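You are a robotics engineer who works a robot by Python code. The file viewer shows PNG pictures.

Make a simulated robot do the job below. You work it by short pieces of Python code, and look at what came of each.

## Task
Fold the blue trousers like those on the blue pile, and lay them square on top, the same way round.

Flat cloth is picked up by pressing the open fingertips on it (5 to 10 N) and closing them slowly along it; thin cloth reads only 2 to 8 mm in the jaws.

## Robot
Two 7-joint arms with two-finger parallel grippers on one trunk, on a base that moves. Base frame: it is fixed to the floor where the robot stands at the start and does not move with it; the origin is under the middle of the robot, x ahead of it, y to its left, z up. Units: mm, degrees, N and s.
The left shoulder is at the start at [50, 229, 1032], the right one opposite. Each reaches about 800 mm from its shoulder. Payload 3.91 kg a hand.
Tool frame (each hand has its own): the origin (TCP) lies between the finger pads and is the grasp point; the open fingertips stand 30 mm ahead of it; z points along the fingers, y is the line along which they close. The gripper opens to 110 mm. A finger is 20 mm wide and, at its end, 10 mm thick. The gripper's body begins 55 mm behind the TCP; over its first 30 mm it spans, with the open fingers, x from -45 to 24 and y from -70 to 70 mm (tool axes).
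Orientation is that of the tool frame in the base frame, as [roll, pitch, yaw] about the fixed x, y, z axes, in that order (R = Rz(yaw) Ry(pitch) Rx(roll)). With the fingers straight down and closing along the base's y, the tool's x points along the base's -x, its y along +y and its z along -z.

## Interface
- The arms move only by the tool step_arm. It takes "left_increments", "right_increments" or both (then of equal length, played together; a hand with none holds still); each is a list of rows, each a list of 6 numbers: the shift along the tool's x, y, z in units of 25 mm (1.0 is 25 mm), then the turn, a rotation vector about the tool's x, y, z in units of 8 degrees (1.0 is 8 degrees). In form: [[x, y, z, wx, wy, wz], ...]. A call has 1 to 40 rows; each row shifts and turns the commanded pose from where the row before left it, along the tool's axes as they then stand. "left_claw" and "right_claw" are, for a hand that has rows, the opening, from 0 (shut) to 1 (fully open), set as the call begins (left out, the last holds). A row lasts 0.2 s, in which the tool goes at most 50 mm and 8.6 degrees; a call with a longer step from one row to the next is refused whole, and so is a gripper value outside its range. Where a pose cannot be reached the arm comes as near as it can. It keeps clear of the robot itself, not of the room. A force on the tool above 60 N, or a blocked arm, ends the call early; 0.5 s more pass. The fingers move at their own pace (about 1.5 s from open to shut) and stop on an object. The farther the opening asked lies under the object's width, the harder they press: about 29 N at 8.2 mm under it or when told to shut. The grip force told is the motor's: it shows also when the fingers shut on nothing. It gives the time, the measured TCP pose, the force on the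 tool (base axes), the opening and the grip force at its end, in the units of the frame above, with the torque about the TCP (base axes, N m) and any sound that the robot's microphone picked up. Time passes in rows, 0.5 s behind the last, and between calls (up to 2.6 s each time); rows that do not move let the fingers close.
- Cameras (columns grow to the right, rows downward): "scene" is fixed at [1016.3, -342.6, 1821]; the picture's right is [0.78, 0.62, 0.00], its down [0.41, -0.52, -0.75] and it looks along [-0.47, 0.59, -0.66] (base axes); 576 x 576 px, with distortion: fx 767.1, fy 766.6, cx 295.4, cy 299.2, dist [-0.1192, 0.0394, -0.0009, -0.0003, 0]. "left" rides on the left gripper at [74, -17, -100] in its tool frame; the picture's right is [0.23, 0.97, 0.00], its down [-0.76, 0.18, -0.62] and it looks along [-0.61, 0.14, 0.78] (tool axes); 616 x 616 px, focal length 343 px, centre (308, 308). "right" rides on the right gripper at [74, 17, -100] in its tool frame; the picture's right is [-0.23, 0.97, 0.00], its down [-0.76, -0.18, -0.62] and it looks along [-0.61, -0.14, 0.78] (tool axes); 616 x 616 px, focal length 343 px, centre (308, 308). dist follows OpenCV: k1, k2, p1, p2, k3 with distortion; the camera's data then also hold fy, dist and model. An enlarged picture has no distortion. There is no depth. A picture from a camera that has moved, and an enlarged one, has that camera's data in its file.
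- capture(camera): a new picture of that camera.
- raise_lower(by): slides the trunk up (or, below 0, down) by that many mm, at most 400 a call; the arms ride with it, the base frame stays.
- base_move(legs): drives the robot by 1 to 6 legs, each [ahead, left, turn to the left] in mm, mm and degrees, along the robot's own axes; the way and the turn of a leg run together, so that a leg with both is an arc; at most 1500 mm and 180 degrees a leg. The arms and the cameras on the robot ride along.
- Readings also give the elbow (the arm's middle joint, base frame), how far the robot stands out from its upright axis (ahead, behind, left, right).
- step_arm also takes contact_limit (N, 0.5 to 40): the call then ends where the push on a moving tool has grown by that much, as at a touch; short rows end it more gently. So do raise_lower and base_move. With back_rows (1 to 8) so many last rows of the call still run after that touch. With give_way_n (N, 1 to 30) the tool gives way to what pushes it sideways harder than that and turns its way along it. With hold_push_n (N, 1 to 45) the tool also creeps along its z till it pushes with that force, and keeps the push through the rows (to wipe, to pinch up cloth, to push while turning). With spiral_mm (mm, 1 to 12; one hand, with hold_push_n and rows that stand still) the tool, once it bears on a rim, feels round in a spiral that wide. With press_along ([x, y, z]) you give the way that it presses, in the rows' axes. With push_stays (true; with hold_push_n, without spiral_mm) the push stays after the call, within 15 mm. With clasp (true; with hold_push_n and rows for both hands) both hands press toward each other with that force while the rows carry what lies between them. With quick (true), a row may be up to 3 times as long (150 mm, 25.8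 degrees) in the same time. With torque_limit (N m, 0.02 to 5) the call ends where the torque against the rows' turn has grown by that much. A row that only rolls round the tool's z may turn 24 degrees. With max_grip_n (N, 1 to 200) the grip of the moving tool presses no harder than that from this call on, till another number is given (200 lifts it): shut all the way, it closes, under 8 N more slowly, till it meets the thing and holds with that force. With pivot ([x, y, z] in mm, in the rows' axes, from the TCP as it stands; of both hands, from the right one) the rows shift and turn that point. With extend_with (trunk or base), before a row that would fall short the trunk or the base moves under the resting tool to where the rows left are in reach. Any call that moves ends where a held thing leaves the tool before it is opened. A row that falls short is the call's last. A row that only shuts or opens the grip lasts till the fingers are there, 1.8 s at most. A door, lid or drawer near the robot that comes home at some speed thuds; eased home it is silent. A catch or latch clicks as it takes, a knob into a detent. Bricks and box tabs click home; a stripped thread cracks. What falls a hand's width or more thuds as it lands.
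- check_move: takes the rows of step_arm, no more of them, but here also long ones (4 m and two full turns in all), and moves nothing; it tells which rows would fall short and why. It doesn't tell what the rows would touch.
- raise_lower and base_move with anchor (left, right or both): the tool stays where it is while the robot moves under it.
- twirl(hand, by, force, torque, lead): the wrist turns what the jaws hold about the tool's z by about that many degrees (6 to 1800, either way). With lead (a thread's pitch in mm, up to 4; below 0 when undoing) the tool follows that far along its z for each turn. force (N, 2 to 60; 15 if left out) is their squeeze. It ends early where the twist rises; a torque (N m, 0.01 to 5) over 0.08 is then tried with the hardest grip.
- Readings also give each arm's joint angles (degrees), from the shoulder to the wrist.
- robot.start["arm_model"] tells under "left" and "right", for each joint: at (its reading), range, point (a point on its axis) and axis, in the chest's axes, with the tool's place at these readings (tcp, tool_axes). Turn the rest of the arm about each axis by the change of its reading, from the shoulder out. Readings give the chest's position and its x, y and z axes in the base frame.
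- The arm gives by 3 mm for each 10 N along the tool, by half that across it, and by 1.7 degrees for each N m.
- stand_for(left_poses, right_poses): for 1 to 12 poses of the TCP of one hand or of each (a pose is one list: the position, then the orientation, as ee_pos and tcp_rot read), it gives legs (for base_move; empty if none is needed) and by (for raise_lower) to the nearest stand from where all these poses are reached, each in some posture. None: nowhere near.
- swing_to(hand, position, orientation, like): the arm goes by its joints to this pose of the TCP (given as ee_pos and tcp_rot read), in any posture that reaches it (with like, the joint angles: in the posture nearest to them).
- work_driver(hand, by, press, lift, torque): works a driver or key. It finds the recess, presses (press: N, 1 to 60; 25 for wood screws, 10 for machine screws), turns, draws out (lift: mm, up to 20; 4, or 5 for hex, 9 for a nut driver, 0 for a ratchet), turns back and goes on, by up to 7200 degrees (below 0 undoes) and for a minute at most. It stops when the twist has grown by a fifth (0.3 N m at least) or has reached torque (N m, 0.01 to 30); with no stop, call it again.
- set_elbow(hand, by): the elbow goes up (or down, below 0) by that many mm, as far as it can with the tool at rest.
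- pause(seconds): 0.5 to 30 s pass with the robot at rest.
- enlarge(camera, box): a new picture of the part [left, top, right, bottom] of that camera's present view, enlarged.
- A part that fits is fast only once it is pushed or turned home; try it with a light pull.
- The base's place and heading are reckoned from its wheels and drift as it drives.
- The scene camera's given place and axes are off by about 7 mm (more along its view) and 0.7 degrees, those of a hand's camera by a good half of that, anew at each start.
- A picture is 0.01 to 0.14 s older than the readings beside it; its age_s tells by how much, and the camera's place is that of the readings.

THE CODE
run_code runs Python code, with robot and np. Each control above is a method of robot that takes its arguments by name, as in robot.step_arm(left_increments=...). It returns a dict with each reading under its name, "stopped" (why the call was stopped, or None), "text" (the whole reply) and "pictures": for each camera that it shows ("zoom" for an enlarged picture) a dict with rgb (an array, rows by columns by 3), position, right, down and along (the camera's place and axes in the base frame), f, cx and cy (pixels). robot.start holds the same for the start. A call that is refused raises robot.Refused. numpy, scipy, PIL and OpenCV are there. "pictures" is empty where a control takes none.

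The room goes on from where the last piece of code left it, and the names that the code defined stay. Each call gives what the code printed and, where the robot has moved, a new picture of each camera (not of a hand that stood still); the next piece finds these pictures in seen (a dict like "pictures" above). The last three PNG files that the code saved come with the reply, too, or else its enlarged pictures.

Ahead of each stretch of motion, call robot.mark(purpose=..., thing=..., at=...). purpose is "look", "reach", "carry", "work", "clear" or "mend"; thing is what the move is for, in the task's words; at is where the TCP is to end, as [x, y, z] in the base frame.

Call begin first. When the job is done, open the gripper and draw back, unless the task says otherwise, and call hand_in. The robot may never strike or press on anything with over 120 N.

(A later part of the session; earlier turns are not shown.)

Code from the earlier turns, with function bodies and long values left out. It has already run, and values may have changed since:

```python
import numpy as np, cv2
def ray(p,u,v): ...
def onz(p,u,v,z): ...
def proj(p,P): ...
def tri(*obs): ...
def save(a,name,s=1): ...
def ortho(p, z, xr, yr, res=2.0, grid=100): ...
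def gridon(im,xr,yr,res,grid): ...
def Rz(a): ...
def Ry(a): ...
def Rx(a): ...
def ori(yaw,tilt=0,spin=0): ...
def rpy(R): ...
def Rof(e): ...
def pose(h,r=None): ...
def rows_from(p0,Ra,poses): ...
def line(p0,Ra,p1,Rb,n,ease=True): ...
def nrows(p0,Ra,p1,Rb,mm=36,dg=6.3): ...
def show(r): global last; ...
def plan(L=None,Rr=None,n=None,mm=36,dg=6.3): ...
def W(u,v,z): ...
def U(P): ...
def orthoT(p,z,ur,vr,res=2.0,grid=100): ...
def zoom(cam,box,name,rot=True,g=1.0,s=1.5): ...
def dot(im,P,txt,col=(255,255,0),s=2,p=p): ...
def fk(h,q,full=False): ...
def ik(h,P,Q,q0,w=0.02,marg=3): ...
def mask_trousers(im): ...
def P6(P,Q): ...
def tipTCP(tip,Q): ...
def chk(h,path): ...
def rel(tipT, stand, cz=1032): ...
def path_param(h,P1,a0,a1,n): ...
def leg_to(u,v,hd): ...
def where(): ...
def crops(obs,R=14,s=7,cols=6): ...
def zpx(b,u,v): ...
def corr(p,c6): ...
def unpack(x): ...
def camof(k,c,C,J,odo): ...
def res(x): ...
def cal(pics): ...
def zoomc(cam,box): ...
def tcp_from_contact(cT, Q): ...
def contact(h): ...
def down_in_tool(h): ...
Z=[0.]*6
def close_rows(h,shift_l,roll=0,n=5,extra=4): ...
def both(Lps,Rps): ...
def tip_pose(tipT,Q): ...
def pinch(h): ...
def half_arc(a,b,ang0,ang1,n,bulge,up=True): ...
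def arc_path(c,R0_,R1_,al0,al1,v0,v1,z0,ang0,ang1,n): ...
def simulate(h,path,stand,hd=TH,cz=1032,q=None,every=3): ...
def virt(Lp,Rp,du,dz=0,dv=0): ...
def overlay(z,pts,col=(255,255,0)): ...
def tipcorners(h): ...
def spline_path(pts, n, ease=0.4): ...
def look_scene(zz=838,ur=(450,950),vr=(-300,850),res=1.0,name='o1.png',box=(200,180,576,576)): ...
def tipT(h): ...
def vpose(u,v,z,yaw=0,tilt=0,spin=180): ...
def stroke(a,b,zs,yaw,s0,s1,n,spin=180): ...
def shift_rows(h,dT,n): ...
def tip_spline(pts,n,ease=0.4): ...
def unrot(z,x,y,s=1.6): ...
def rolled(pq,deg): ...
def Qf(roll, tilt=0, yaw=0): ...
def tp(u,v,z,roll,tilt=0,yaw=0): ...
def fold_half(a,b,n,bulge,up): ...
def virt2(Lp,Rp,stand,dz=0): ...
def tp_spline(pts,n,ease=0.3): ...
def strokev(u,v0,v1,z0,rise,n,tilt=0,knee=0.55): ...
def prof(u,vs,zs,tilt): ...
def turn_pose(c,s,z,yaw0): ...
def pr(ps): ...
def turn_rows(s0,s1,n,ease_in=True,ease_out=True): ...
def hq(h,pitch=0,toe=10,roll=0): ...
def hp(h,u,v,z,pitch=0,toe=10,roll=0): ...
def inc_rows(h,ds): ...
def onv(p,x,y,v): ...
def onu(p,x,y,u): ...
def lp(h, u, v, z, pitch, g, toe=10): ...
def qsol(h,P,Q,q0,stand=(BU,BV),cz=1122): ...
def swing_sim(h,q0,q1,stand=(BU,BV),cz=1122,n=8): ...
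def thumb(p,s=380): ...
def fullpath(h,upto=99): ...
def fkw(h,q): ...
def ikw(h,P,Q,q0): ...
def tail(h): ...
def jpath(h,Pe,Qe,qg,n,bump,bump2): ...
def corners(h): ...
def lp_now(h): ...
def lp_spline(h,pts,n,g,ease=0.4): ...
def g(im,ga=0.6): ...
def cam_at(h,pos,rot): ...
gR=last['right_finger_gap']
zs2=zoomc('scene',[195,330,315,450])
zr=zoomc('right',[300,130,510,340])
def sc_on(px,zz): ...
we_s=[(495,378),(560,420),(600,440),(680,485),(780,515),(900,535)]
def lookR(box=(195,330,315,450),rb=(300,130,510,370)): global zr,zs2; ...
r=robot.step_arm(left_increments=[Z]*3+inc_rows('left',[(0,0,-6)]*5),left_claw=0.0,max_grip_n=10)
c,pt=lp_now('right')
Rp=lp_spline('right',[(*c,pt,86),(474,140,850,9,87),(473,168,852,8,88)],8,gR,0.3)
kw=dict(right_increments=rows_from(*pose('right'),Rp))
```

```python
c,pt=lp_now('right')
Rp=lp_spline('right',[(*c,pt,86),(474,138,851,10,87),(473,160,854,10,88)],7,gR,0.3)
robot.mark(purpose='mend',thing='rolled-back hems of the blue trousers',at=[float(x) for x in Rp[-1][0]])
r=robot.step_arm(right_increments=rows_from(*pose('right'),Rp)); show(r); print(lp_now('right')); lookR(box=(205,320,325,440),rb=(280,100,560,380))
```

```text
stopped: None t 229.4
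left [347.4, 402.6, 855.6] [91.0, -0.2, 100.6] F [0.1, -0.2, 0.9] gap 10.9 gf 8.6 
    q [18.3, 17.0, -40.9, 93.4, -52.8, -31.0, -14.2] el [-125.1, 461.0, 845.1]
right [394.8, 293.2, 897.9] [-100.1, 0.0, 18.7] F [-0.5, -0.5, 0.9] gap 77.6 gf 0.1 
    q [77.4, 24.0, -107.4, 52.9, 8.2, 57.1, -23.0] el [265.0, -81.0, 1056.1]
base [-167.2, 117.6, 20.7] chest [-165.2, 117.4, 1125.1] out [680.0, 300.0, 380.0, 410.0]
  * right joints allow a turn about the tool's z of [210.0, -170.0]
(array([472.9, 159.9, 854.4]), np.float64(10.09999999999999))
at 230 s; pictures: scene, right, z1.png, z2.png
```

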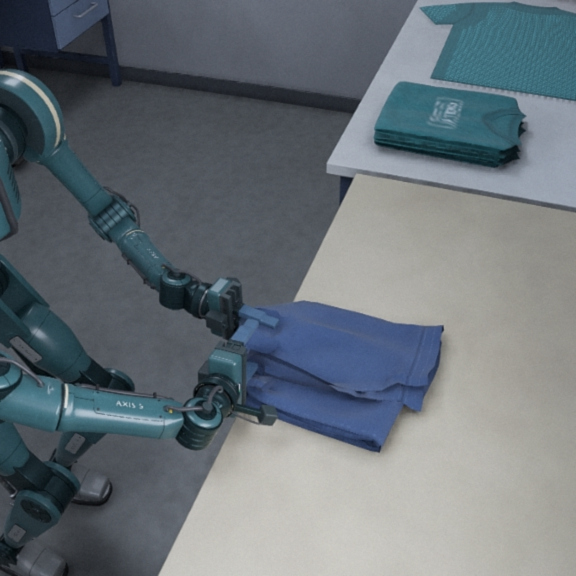

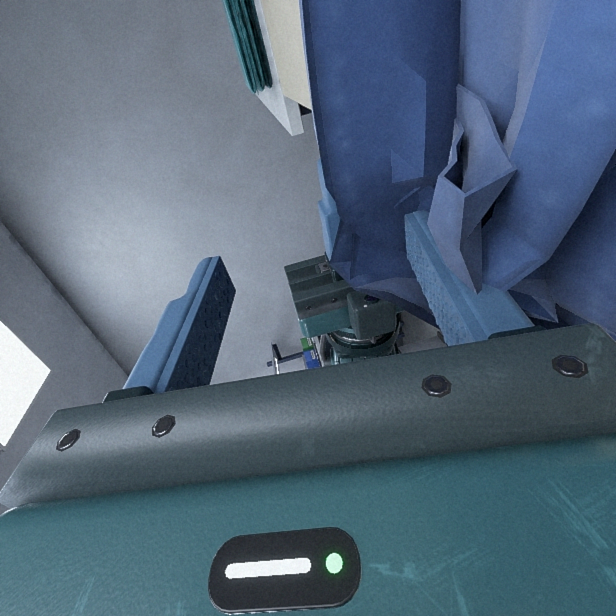

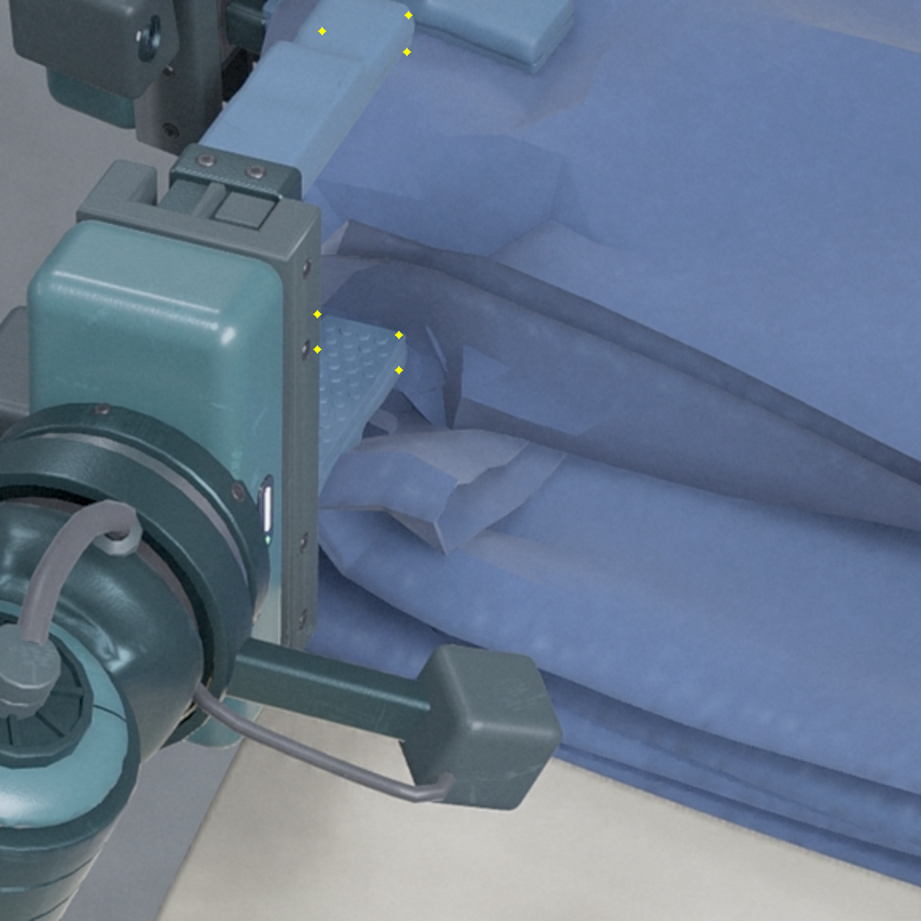

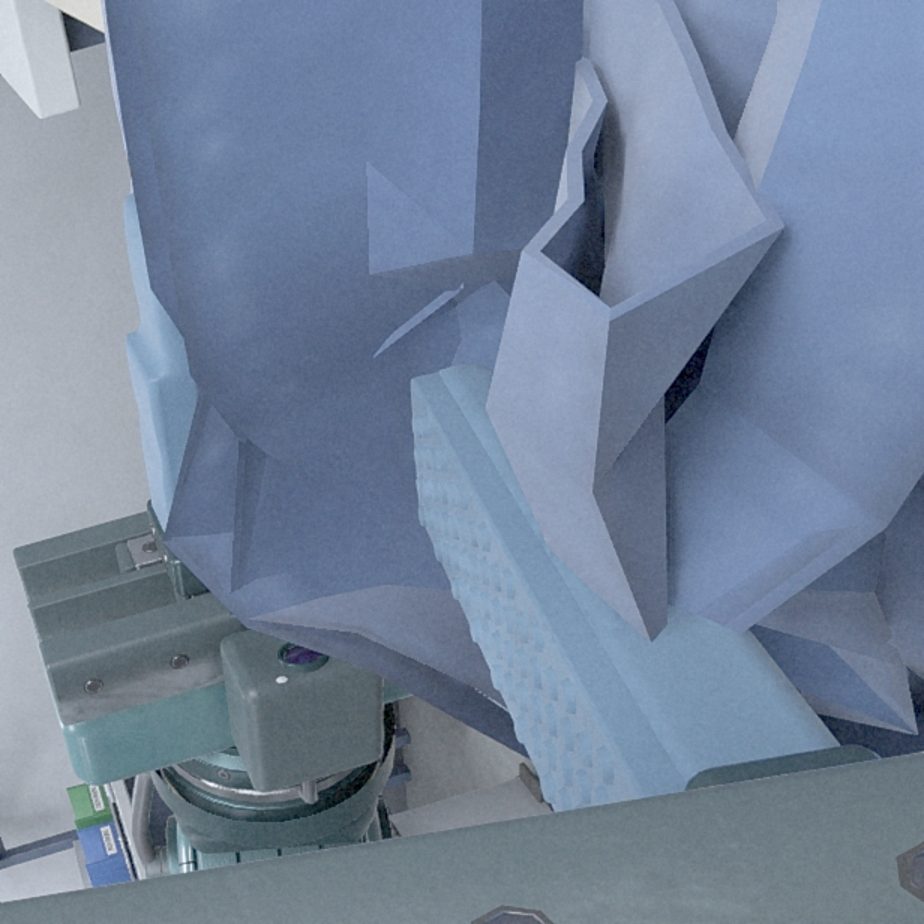

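```python
for nm,a,b in [('flap corner',(445,552),(780,228)),('flap v1',(455,487),(610,312)),('flap v2',(480,450),(527,250)),('wall',(322,507),(653,638)),('v3',(405,447),(487,412)),('v4',(385,508),(595,490)),('flap far',(565,455),(665,0)),('flap far2',(528,438),(583,62)),('floor',(345,575),(885,525))]:
    t=tri((zs2,(a[0]-6)/1.6,a[1]/1.6),(zr,b[0]/1.5,b[1]/1.5)); print(nm,U(t[0]),t[1])
def curve_tri(cs,bs,nm):
    S=[np.array(cs[i])*(1-t)+np.array(cs[i+1])*t for i in range(len(cs)-1) for t in np.linspace(0,1,14)]
    for b in bs:
        best=min((tri((zs2,(x-6)/1.6,y/1.6),(zr,b[0]/1.5,b[1]/1.5)) for x,y in S),key=lambda t:t[1][0]); print(nm,b,U(best[0]),best[1])
curve_tri([(325,262),(400,255),(490,285),(650,355),(780,420),(900,475)],[(190,380),(160,260),(140,130),(125,0)],'wall top')
curve_tri([(450,428),(565,452),(700,490),(900,525)],[(583,200),(583,100),(583,0)],'wall foot')
zr4=zoomc('right',[280,0,616,336]); save(255*(zr4['rgb']/255)**0.55,'z2.png',1.5)
zs4=zoomc('scene',[215,280,455,520]); save(255*(zs4['rgb']/255)**0.6,'z1.png',1.6)
```

```text
flap corner [511.2 106.  848.9] [0.4, 0.4]
flap v1 [506.5 117.9 854.9] [3.3, 3.3]
flap v2 [508.  130.7 854.8] [3.0, 3.0]
wall [485.2 100.  860.4] [0.8, 0.8]
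v3 [497.3 119.7 863.6] [0.7, 0.7]
v4 [499.8 100.1 865.2] [0.9, 0.9]
flap far [516.3 164.6 821.2] [2.3, 2.3]
flap far2 [513.6 153.2 837.1] [0.4, 0.4]
floor [492.1  95.5 846.1] [0.1, 0.1]
wall top (190, 380) [491.6 157.5 881.4] [0.3, 0.3]
wall top (160, 260) [505.9 155.2 882.4] [0.0, 0.0]
wall top (140, 130) [518.8 152.3 882.3] [0.4, 0.4]
wall top (125, 0) [530.4 150.1 881.6] [0.1, 0.1]
wall foot (583, 200) [501.1 149.2 839.1] [0.0, 0.0]
wall foot (583, 100) [511.  149.6 839. ] [0.5, 0.5]
wall foot (583, 0) [519.5 150.1 838.8] [0.3, 0.3]
at 230 s; pictures: z2.png, z1.png
```

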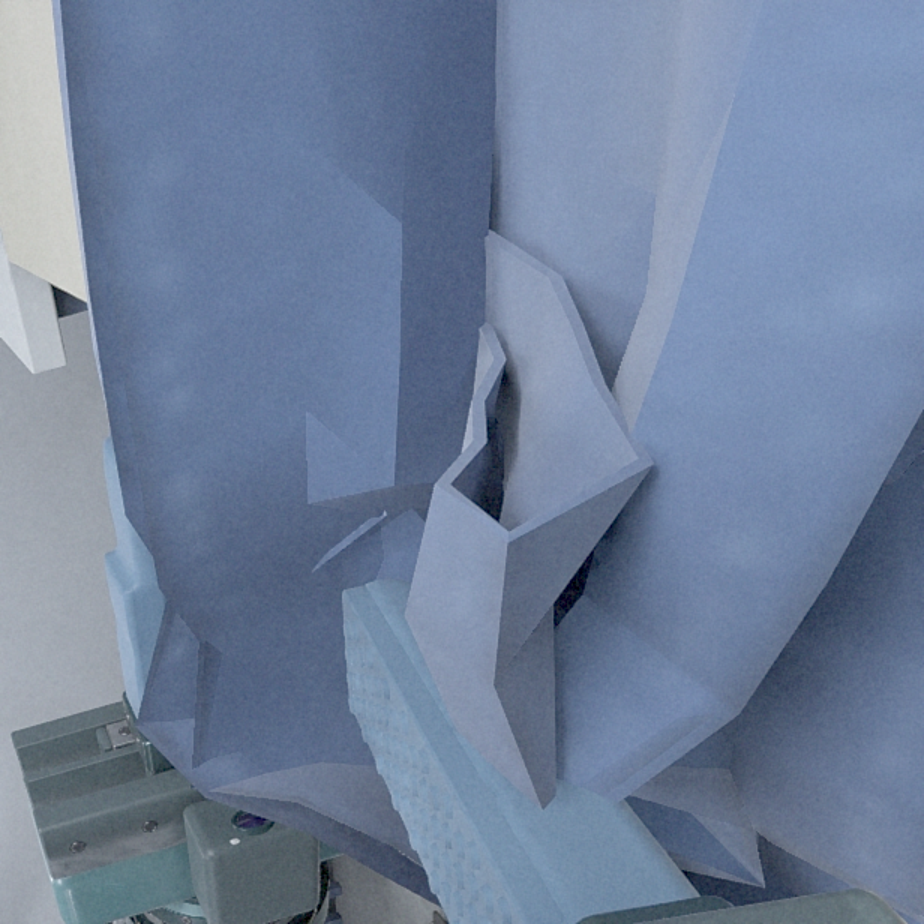

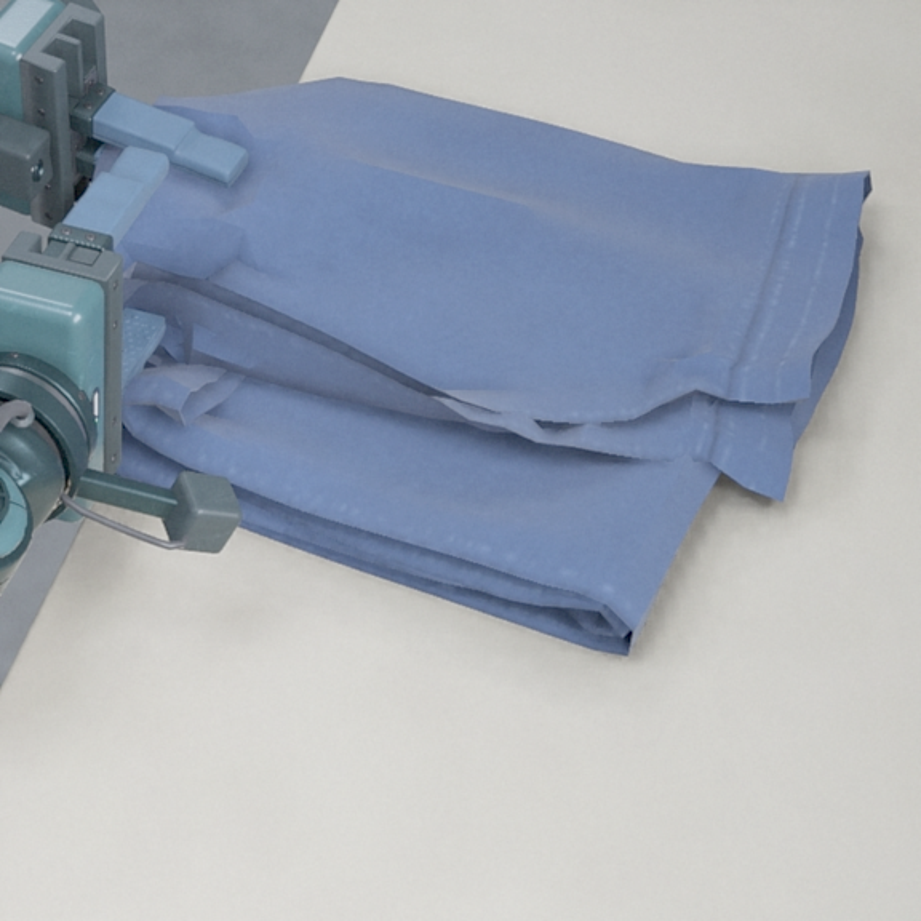

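```python
c,pt=lp_now('right')
Rp=lp_spline('right',[(*c,pt,88),(474,158,868,11,88),(488,156,878,11,87),(520,153,877,11,85),(535,151,866,10,84),(536,148,852,9,84)],12,gR,0.3)
kw=dict(right_increments=rows_from(*pose('right'),Rp)); print(robot.check_move(**kw)['text'])
P,Q=Rp[-1]; up=Q[:,1]*np.sign(Q[2,1]); print('body low corners',[U(P+Q@np.array([x,0,-55])-70*up) for x in(-45,24)])
robot.mark(purpose='mend',thing='rolled-back hems of the blue trousers',at=[float(x) for x in Rp[-1][0]])
r=robot.step_arm(**kw); show(r); print(lp_now('right')); lookR(box=(215,320,335,440),rb=(280,100,580,400))
```

```text
every row is in reach
body low corners [array([482. ,  64.4, 834.6]), array([550.6,  57.2, 834.6])]
stopped: None t 232.6
left [347.3, 402.5, 855.7] [91.0, -0.2, 100.6] F [0.3, -0.3, 0.9] gap 10.9 gf 9.1 
    q [18.3, 17.0, -40.9, 93.4, -52.8, -31.0, -14.2] el [-125.1, 461.0, 845.1]
right [457.2, 302.3, 896.5] [-98.8, 0.1, 14.2] F [0.2, 0.1, 2.8] gap 77.2 gf 0.0 
    q [72.6, 6.6, -104.6, 13.2, 8.4, 74.9, -19.0] el [244.0, 9.0, 1027.0]
base [-167.1, 117.6, 20.7] chest [-165.4, 117.3, 1125.1] out [740.0, 300.0, 380.0, 310.0]
  * right joints allow a turn about the tool's z of [190.0, -150.0]
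(array([536.4, 147.6, 853.8]), np.float64(8.799986490441515))
at 233 s; pictures: scene, right, z1.png, z2.png
```

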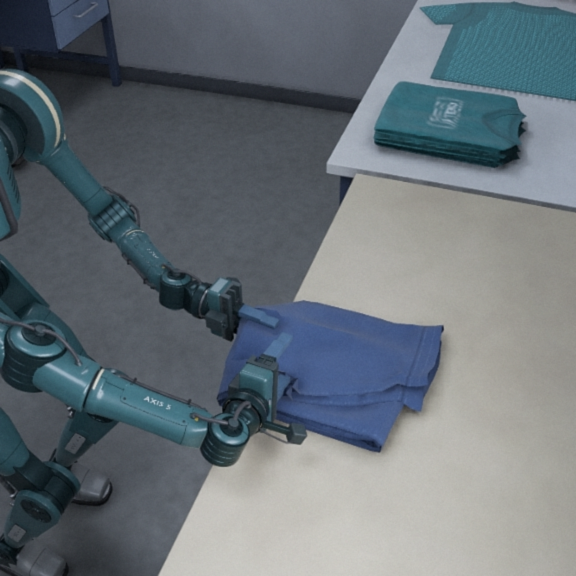

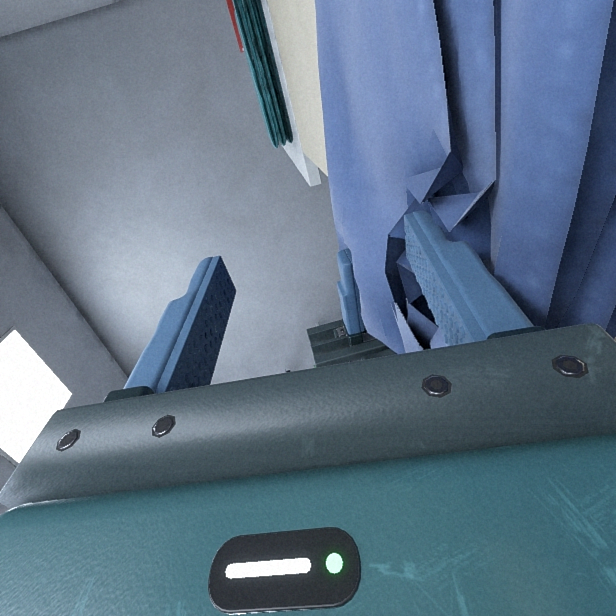

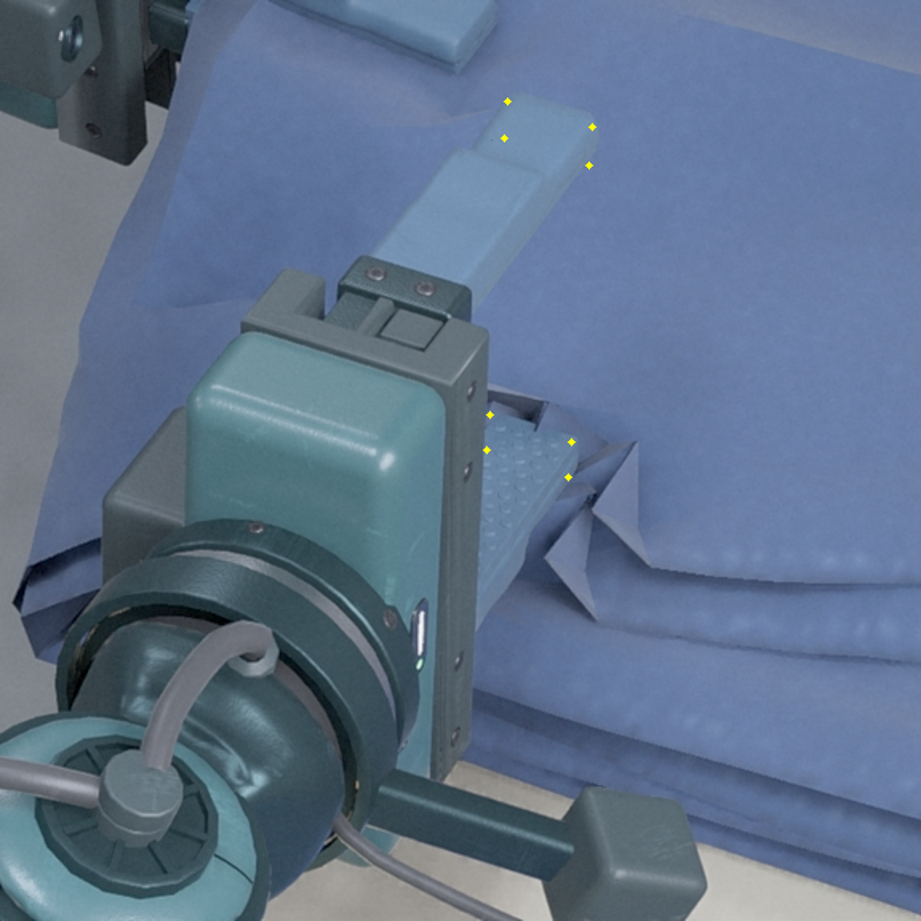

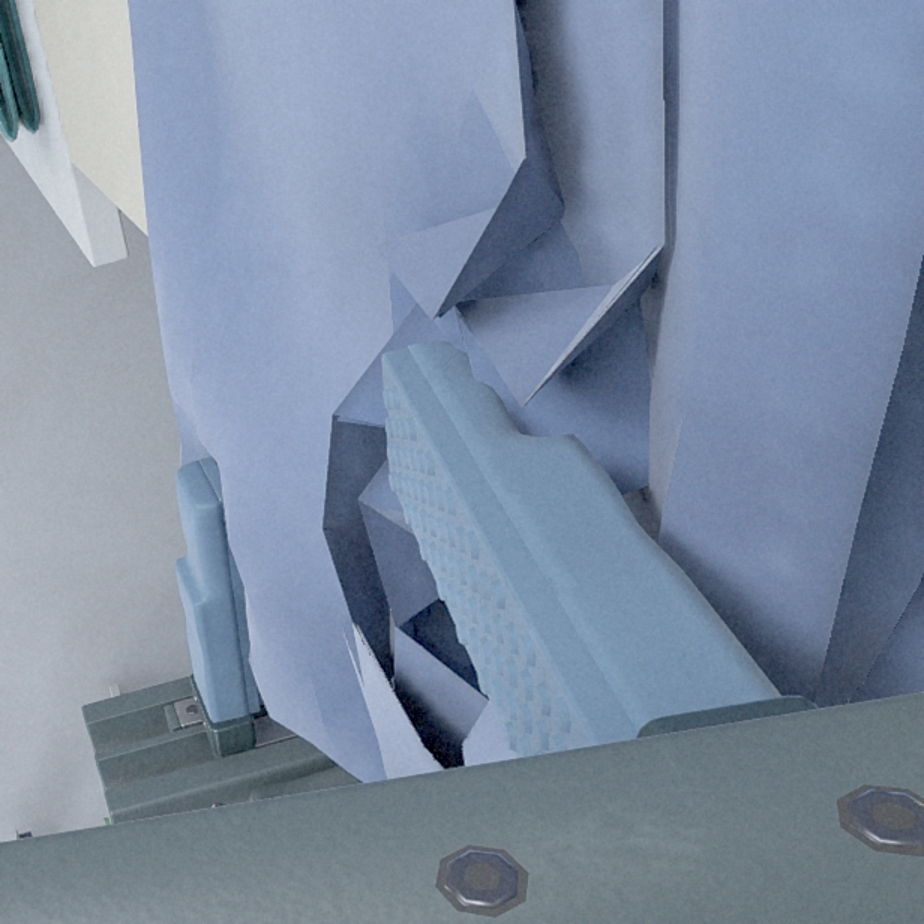

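```python
zr=zoomc('right',[370,230,490,370]); save(255*(zr['rgb']/255)**0.45,'z2.png',1.5)
zs4=zoomc('scene',[205,350,285,430]); save(255*(zs4['rgb']/255)**0.5,'z1.png',1.5)
zl=zoomc('left',[130,200,400,400]); save(255*(zl['rgb']/255)**0.5,'z3.png',1.3)
```

```text
at 233 s; pictures: z2.png, z1.png, z3.png
```

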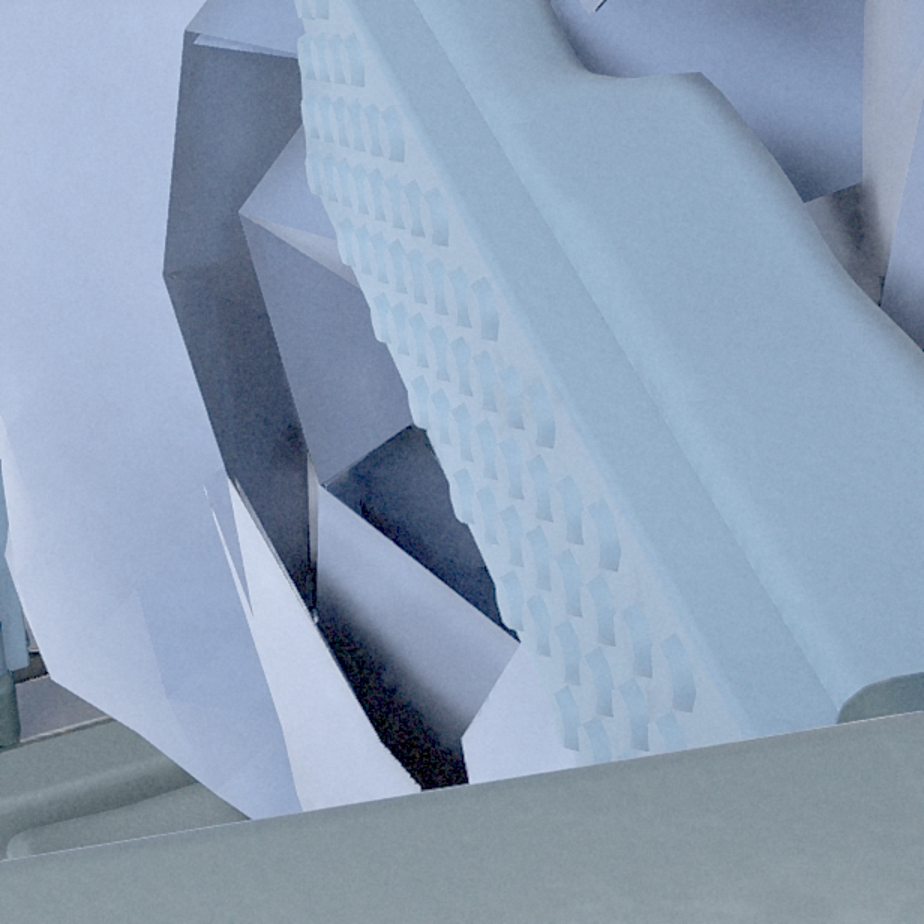

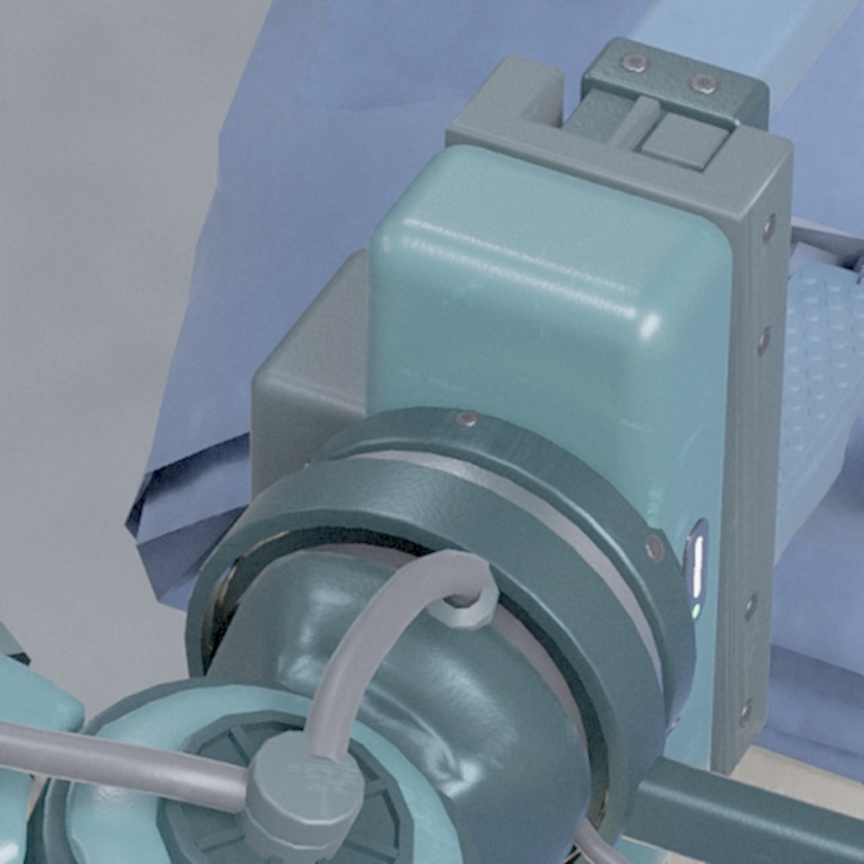

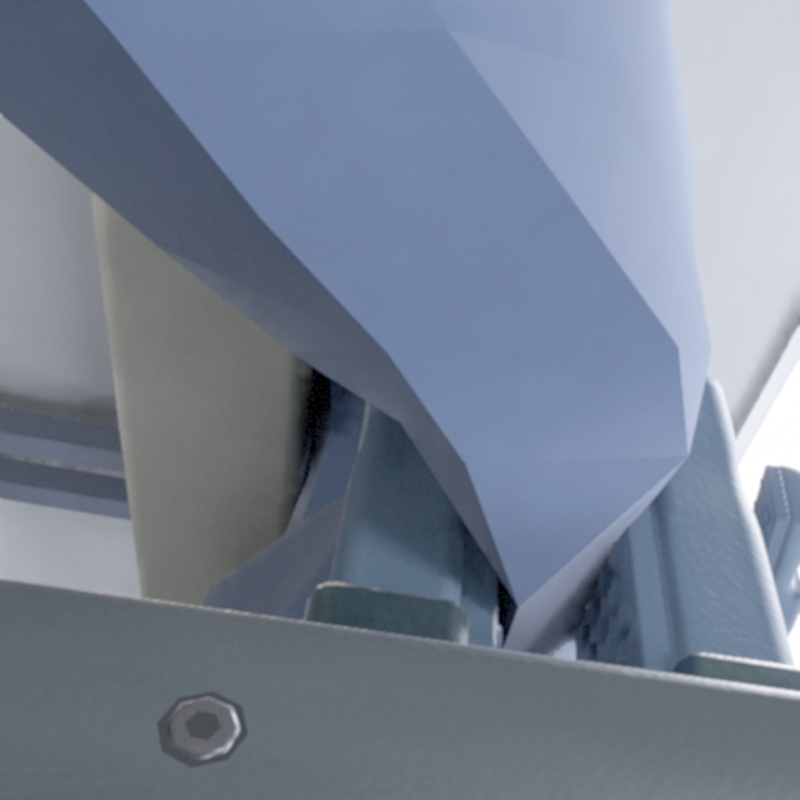

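```python
c,pt=lp_now('right')
Rp=lp_spline('right',[(*c,pt,84),(536,142,859,10,84),(534,112,858,10,83),(528,80,864,11,82),(520,45,868,12,80)],10,gR,0.3)
robot.mark(purpose='mend',thing='top layers of the blue trousers (smooth the margin back)',at=[float(x) for x in Rp[-1][0]])
r=robot.step_arm(right_increments=rows_from(*pose('right'),Rp)); show(r); print(lp_now('right')); lookR(box=(205,330,325,450),rb=(290,110,500,340))
zA=look_scene(845,(380,850),(0,450),0.6,'o1.png',box=(205,255,455,505))
```

```text
stopped: None t 235.0
left [347.3, 402.6, 855.5] [91.1, -0.2, 100.6] F [0.6, -0.5, 0.5] gap 10.9 gf 9.1 
    q [18.3, 17.1, -41.0, 93.5, -52.6, -31.1, -14.3] el [-125.0, 460.9, 844.0]
right [475.1, 202.9, 911.7] [-102.2, 0.1, 10.6] F [-0.7, 0.1, -0.1] gap 77.8 gf 0.0 
    q [79.2, 30.0, -108.7, 42.9, 8.5, 65.1, -19.9] el [265.8, -113.0, 1065.9]
base [-167.1, 117.6, 20.7] chest [-165.3, 117.4, 1124.4] out [710.0, 300.0, 380.0, 430.0]
  * right joints allow a turn about the tool's z of [200.0, -160.0]
(array([519.5,  45.4, 867.3]), np.float64(12.199981132328409))
at 235 s; pictures: scene, right, z1.png, z2.png, o1.png
```

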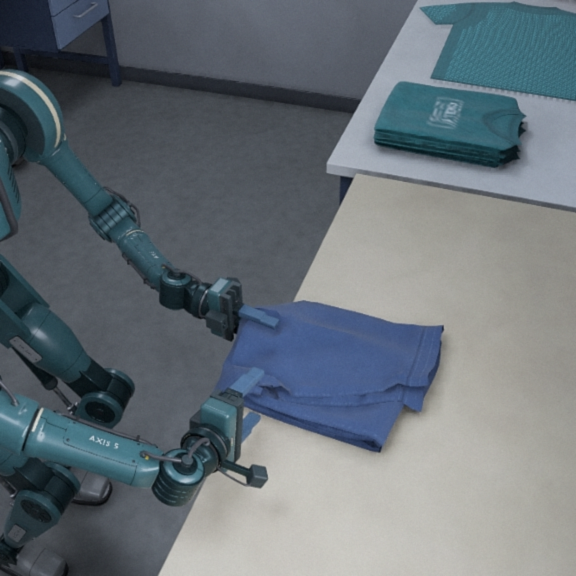

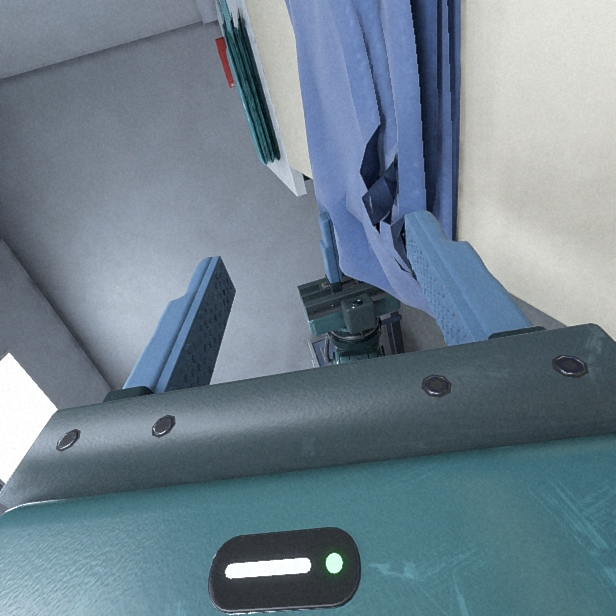

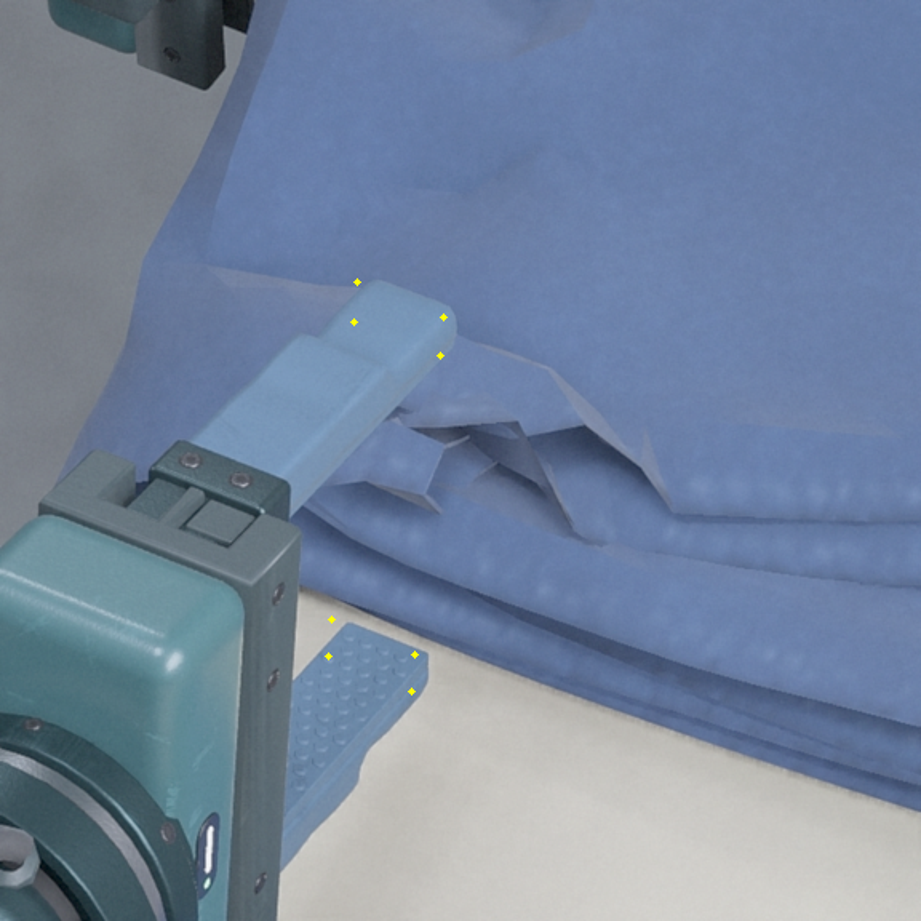

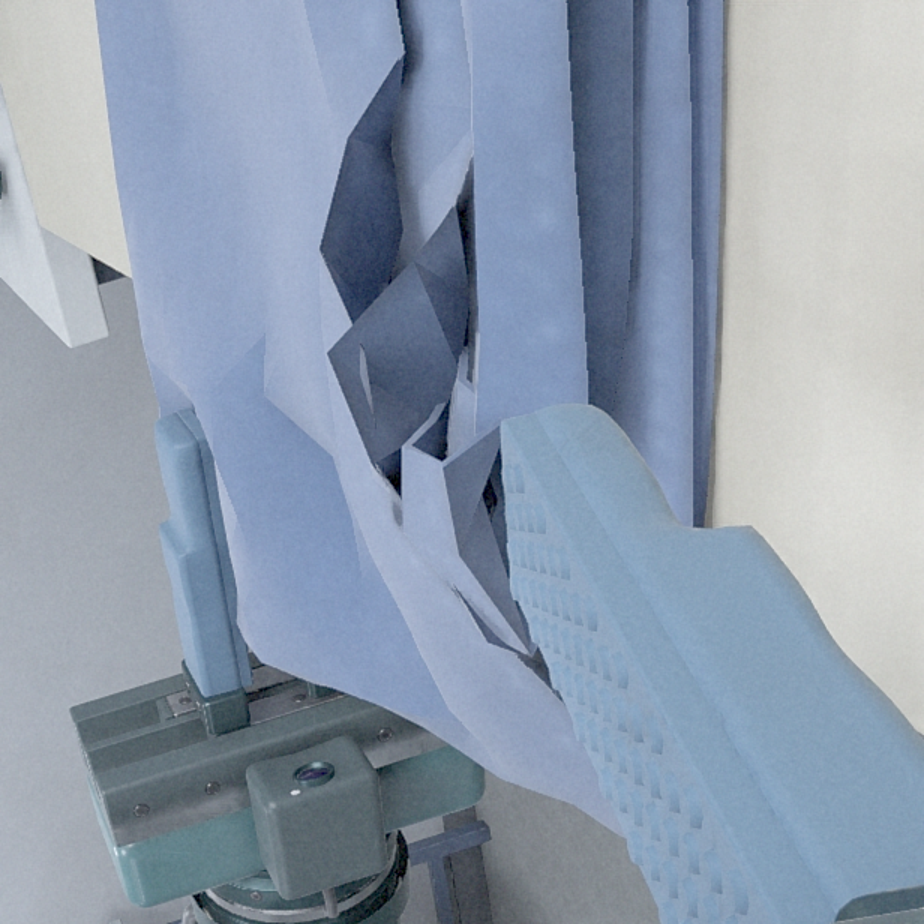

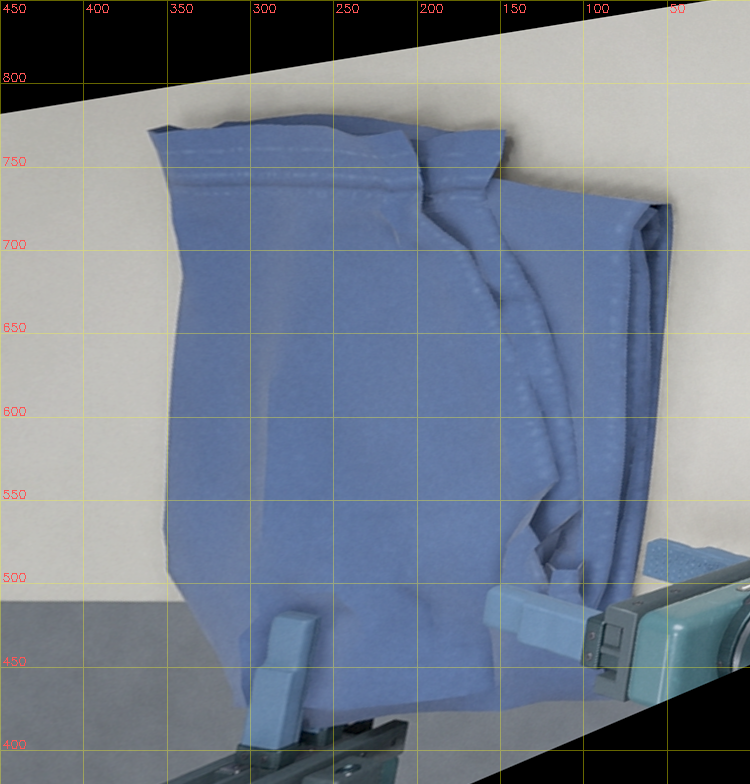

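```python
for nm,a,b in [('flap corner',(440,512),(500,422)),('flap v1',(428,492),(445,463)),('flap v2',(445,445),(412,443)),('arch 2nd',(515,422),(330,355)),('2nd edge a',(545,470),(415,262)),('2nd edge b',(577,535),(457,205)),('top arch',(578,425),(322,248))]:
    t=tri((zs2,(a[0]-15)/1.6,a[1]/1.6),(zr,b[0]/1.5,b[1]/1.5)); print(nm,U(t[0]),t[1])
def curve_tri(cs,bs,nm,off=15):
    S=[np.array(cs[i])*(1-t)+np.array(cs[i+1])*t for i in range(len(cs)-1) for t in np.linspace(0,1,20)]
    for b in bs:
        best=min((tri((zs2,(x-off)/1.6,y/1.6),(zr,b[0]/1.5,b[1]/1.5)) for x,y in S),key=lambda t:t[1][0]); print(nm,b,U(best[0]),best[1])
curve_tri([(305,510),(370,545),(450,580),(600,632),(750,680)],[(588,390),(580,220),(570,80)],'hem edge')
```

```text
flap corner [511.6  97.1 846.8] [0.1, 0.1]
flap v1 [510.   93.7 856.6] [0.3, 0.3]
flap v2 [509.2 108.  856.1] [0.1, 0.1]
arch 2nd [524.2 111.9 864.5] [0.1, 0.1]
2nd edge a [531.7 112.7 850. ] [1.3, 1.3]
2nd edge b [541.5  99.4 847.4] [0.7, 0.7]
top arch [537.2 117.9 861.2] [0.7, 0.7]
hem edge (588, 390) [515.5  86.4 838.6] [0.1, 0.1]
hem edge (580, 220) [536.8  83.9 838.6] [0.4, 0.4]
hem edge (570, 80) [553.2  81.9 838.9] [0.1, 0.1]
at 235 s; pictures: none, as the robot has not moved
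```

```python
c,pt=lp_now('right')
Rp=lp_spline('right',[(*c,pt,80),(526,78,858,11,84),(526,98,855.5,10,86),(524,110,854.5,9,88)],7,gR,0.3)
robot.mark(purpose='mend',thing='rolled-back hem of the blue trousers',at=[float(x) for x in Rp[-1][0]])
r=robot.step_arm(right_increments=rows_from(*pose('right'),Rp),left_increments=[Z]*4+inc_rows('left',[(0,0,3)]*3)); show(r); print(lp_now('right'),lp_now('left')); lookR(box=(205,330,325,450),rb=(290,110,520,350))
```

```text
stopped: None t 236.9
left [346.9, 402.4, 864.3] [91.1, -0.3, 100.5] F [1.0, -0.5, 0.5] gap 10.9 gf 8.7 
    q [19.1, 17.9, -41.5, 95.1, -49.7, -32.5, -16.5] el [-123.1, 465.9, 845.8]
right [461.8, 260.1, 897.3] [-99.3, -0.3, 17.7] F [-0.4, 0.1, 0.2] gap 77.8 gf 0.0 
    q [72.1, 6.3, -110.4, 4.4, 12.4, 86.3, -19.4] el [241.9, 8.9, 1020.9]
base [-167.1, 117.6, 20.7] chest [-165.2, 117.4, 1123.5] out [730.0, 300.0, 380.0, 320.0]
  * right hand out of reach, approached as far as the arm can row 7 (row 7: joint 4 at its end (1 is at the shoulder); short by 4.0 mm and 1.0 degrees)
  * left joints allow a turn about the tool's z of [230.0, -90.0]
  * right joints allow a turn about the tool's z of [190.0, -150.0]
(array([524.8, 106.1, 854.1]), np.float64(9.299871386435825)) (array([494.9, 251.1, 858.3]), np.float64(1.0999849196193534))
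at 237 s; pictures: scene, right, left, z1.png, z2.png
```

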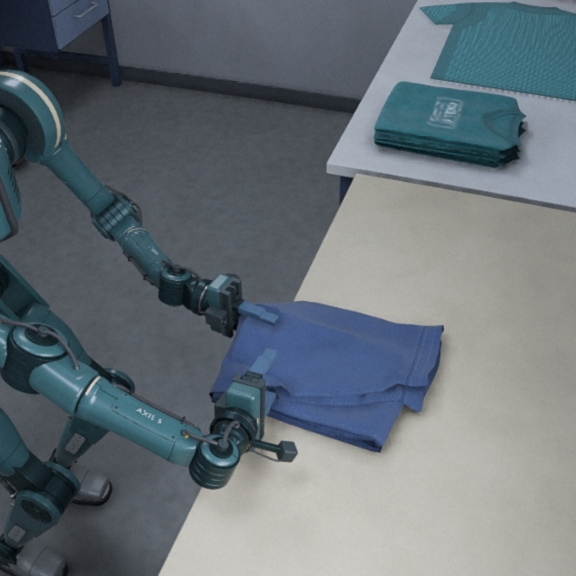

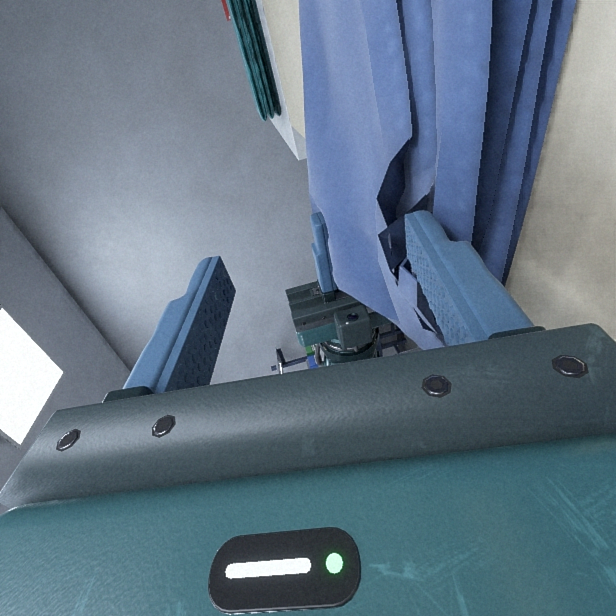

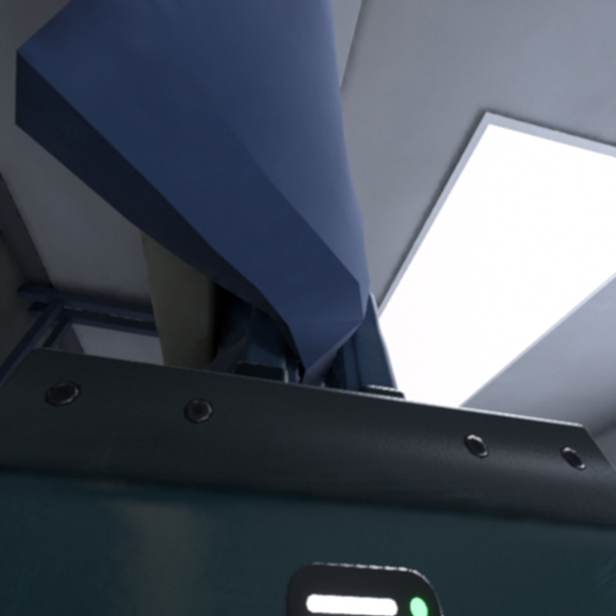

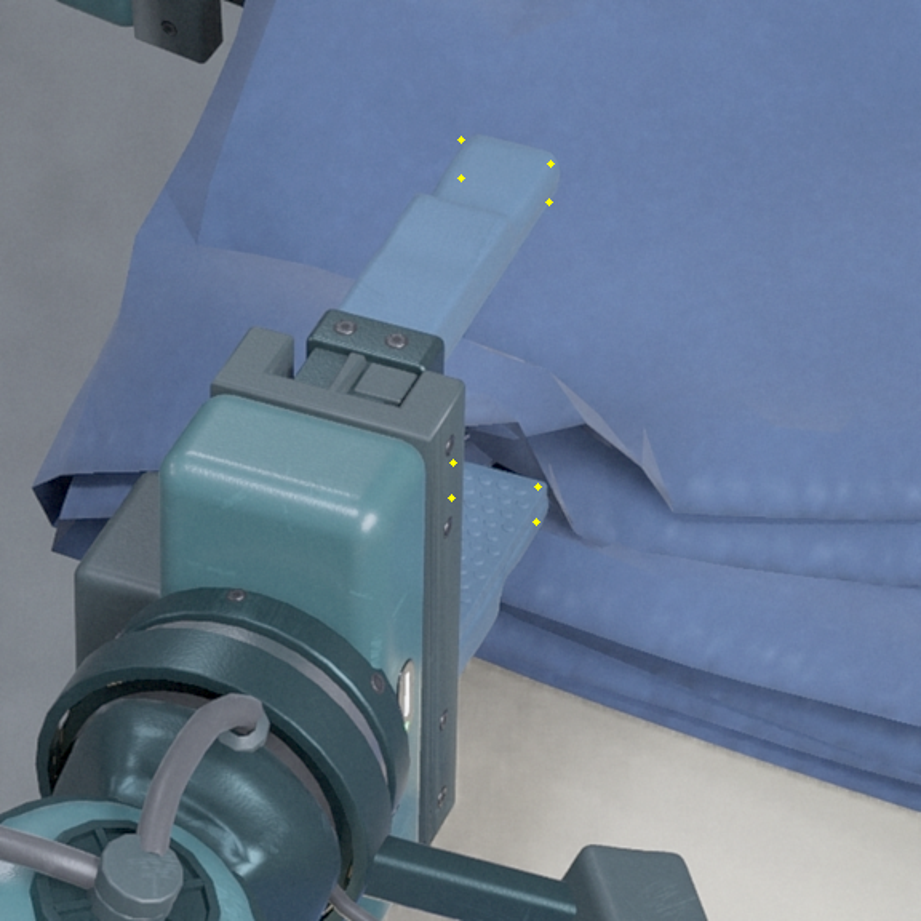

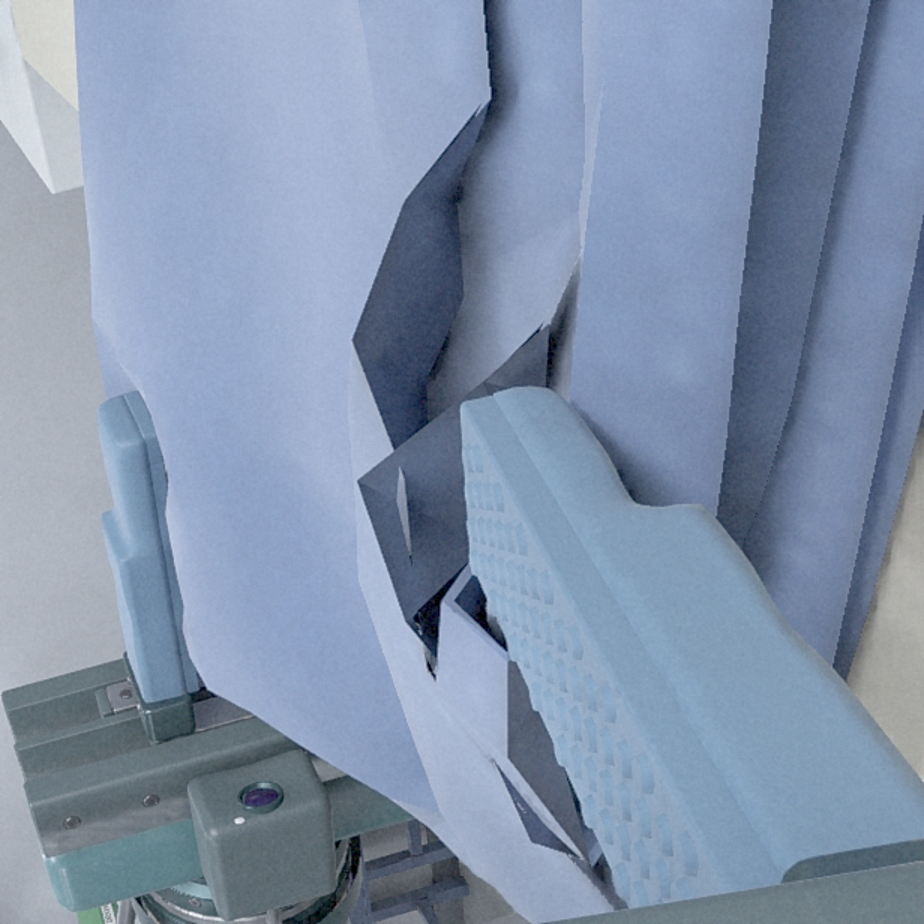

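```python
c,pt=lp_now('right')
Rp=lp_spline('right',[(*c,pt,87),(518,118,853,9,87),(503,127,852.5,9,87),(484,136,851,9,88)],8,gR,0.3)
kw=dict(right_increments=rows_from(*pose('right'),Rp),left_increments=[Z]*8); print(robot.check_move(**kw)['text'])
robot.mark(purpose='mend',thing='rolled-back hem of the blue trousers',at=[float(x) for x in Rp[-1][0]])
r=robot.step_arm(**kw,left_claw=0.28); show(r); print(lp_now('right'),lp_now('left')); lookR(box=(205,320,325,440),rb=(290,110,540,360))
```

```text
every row is in reach
stopped: None t 238.8
left [347.3, 402.0, 863.9] [91.4, -0.1, 100.6] F [0.6, -0.2, 0.1] gap 31.0 gf 0.6 
    q [19.2, 17.8, -41.6, 94.9, -49.4, -32.6, -16.5] el [-123.0, 466.0, 847.1]
right [413.1, 273.7, 895.2] [-98.9, -0.1, 18.0] F [-0.3, 0.1, 0.0] gap 77.8 gf 0.2 
    q [75.5, 24.4, -104.9, 47.8, 6.9, 61.9, -23.0] el [263.1, -84.0, 1046.8]
base [-167.1, 117.6, 20.7] chest [-164.9, 117.8, 1124.6] out [690.0, 300.0, 380.0, 410.0]
  * left joints allow a turn about the tool's z of [230.0, -90.0]
  * right joints allow a turn about the tool's z of [210.0, -160.0]
(array([483.7, 136.1, 852.1]), np.float64(8.899986334440365)) (array([494.8, 250.7, 847.7]), np.float64(1.3999978672541378))
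at 239 s; pictures: scene, right, left, z1.png, z2.png
```

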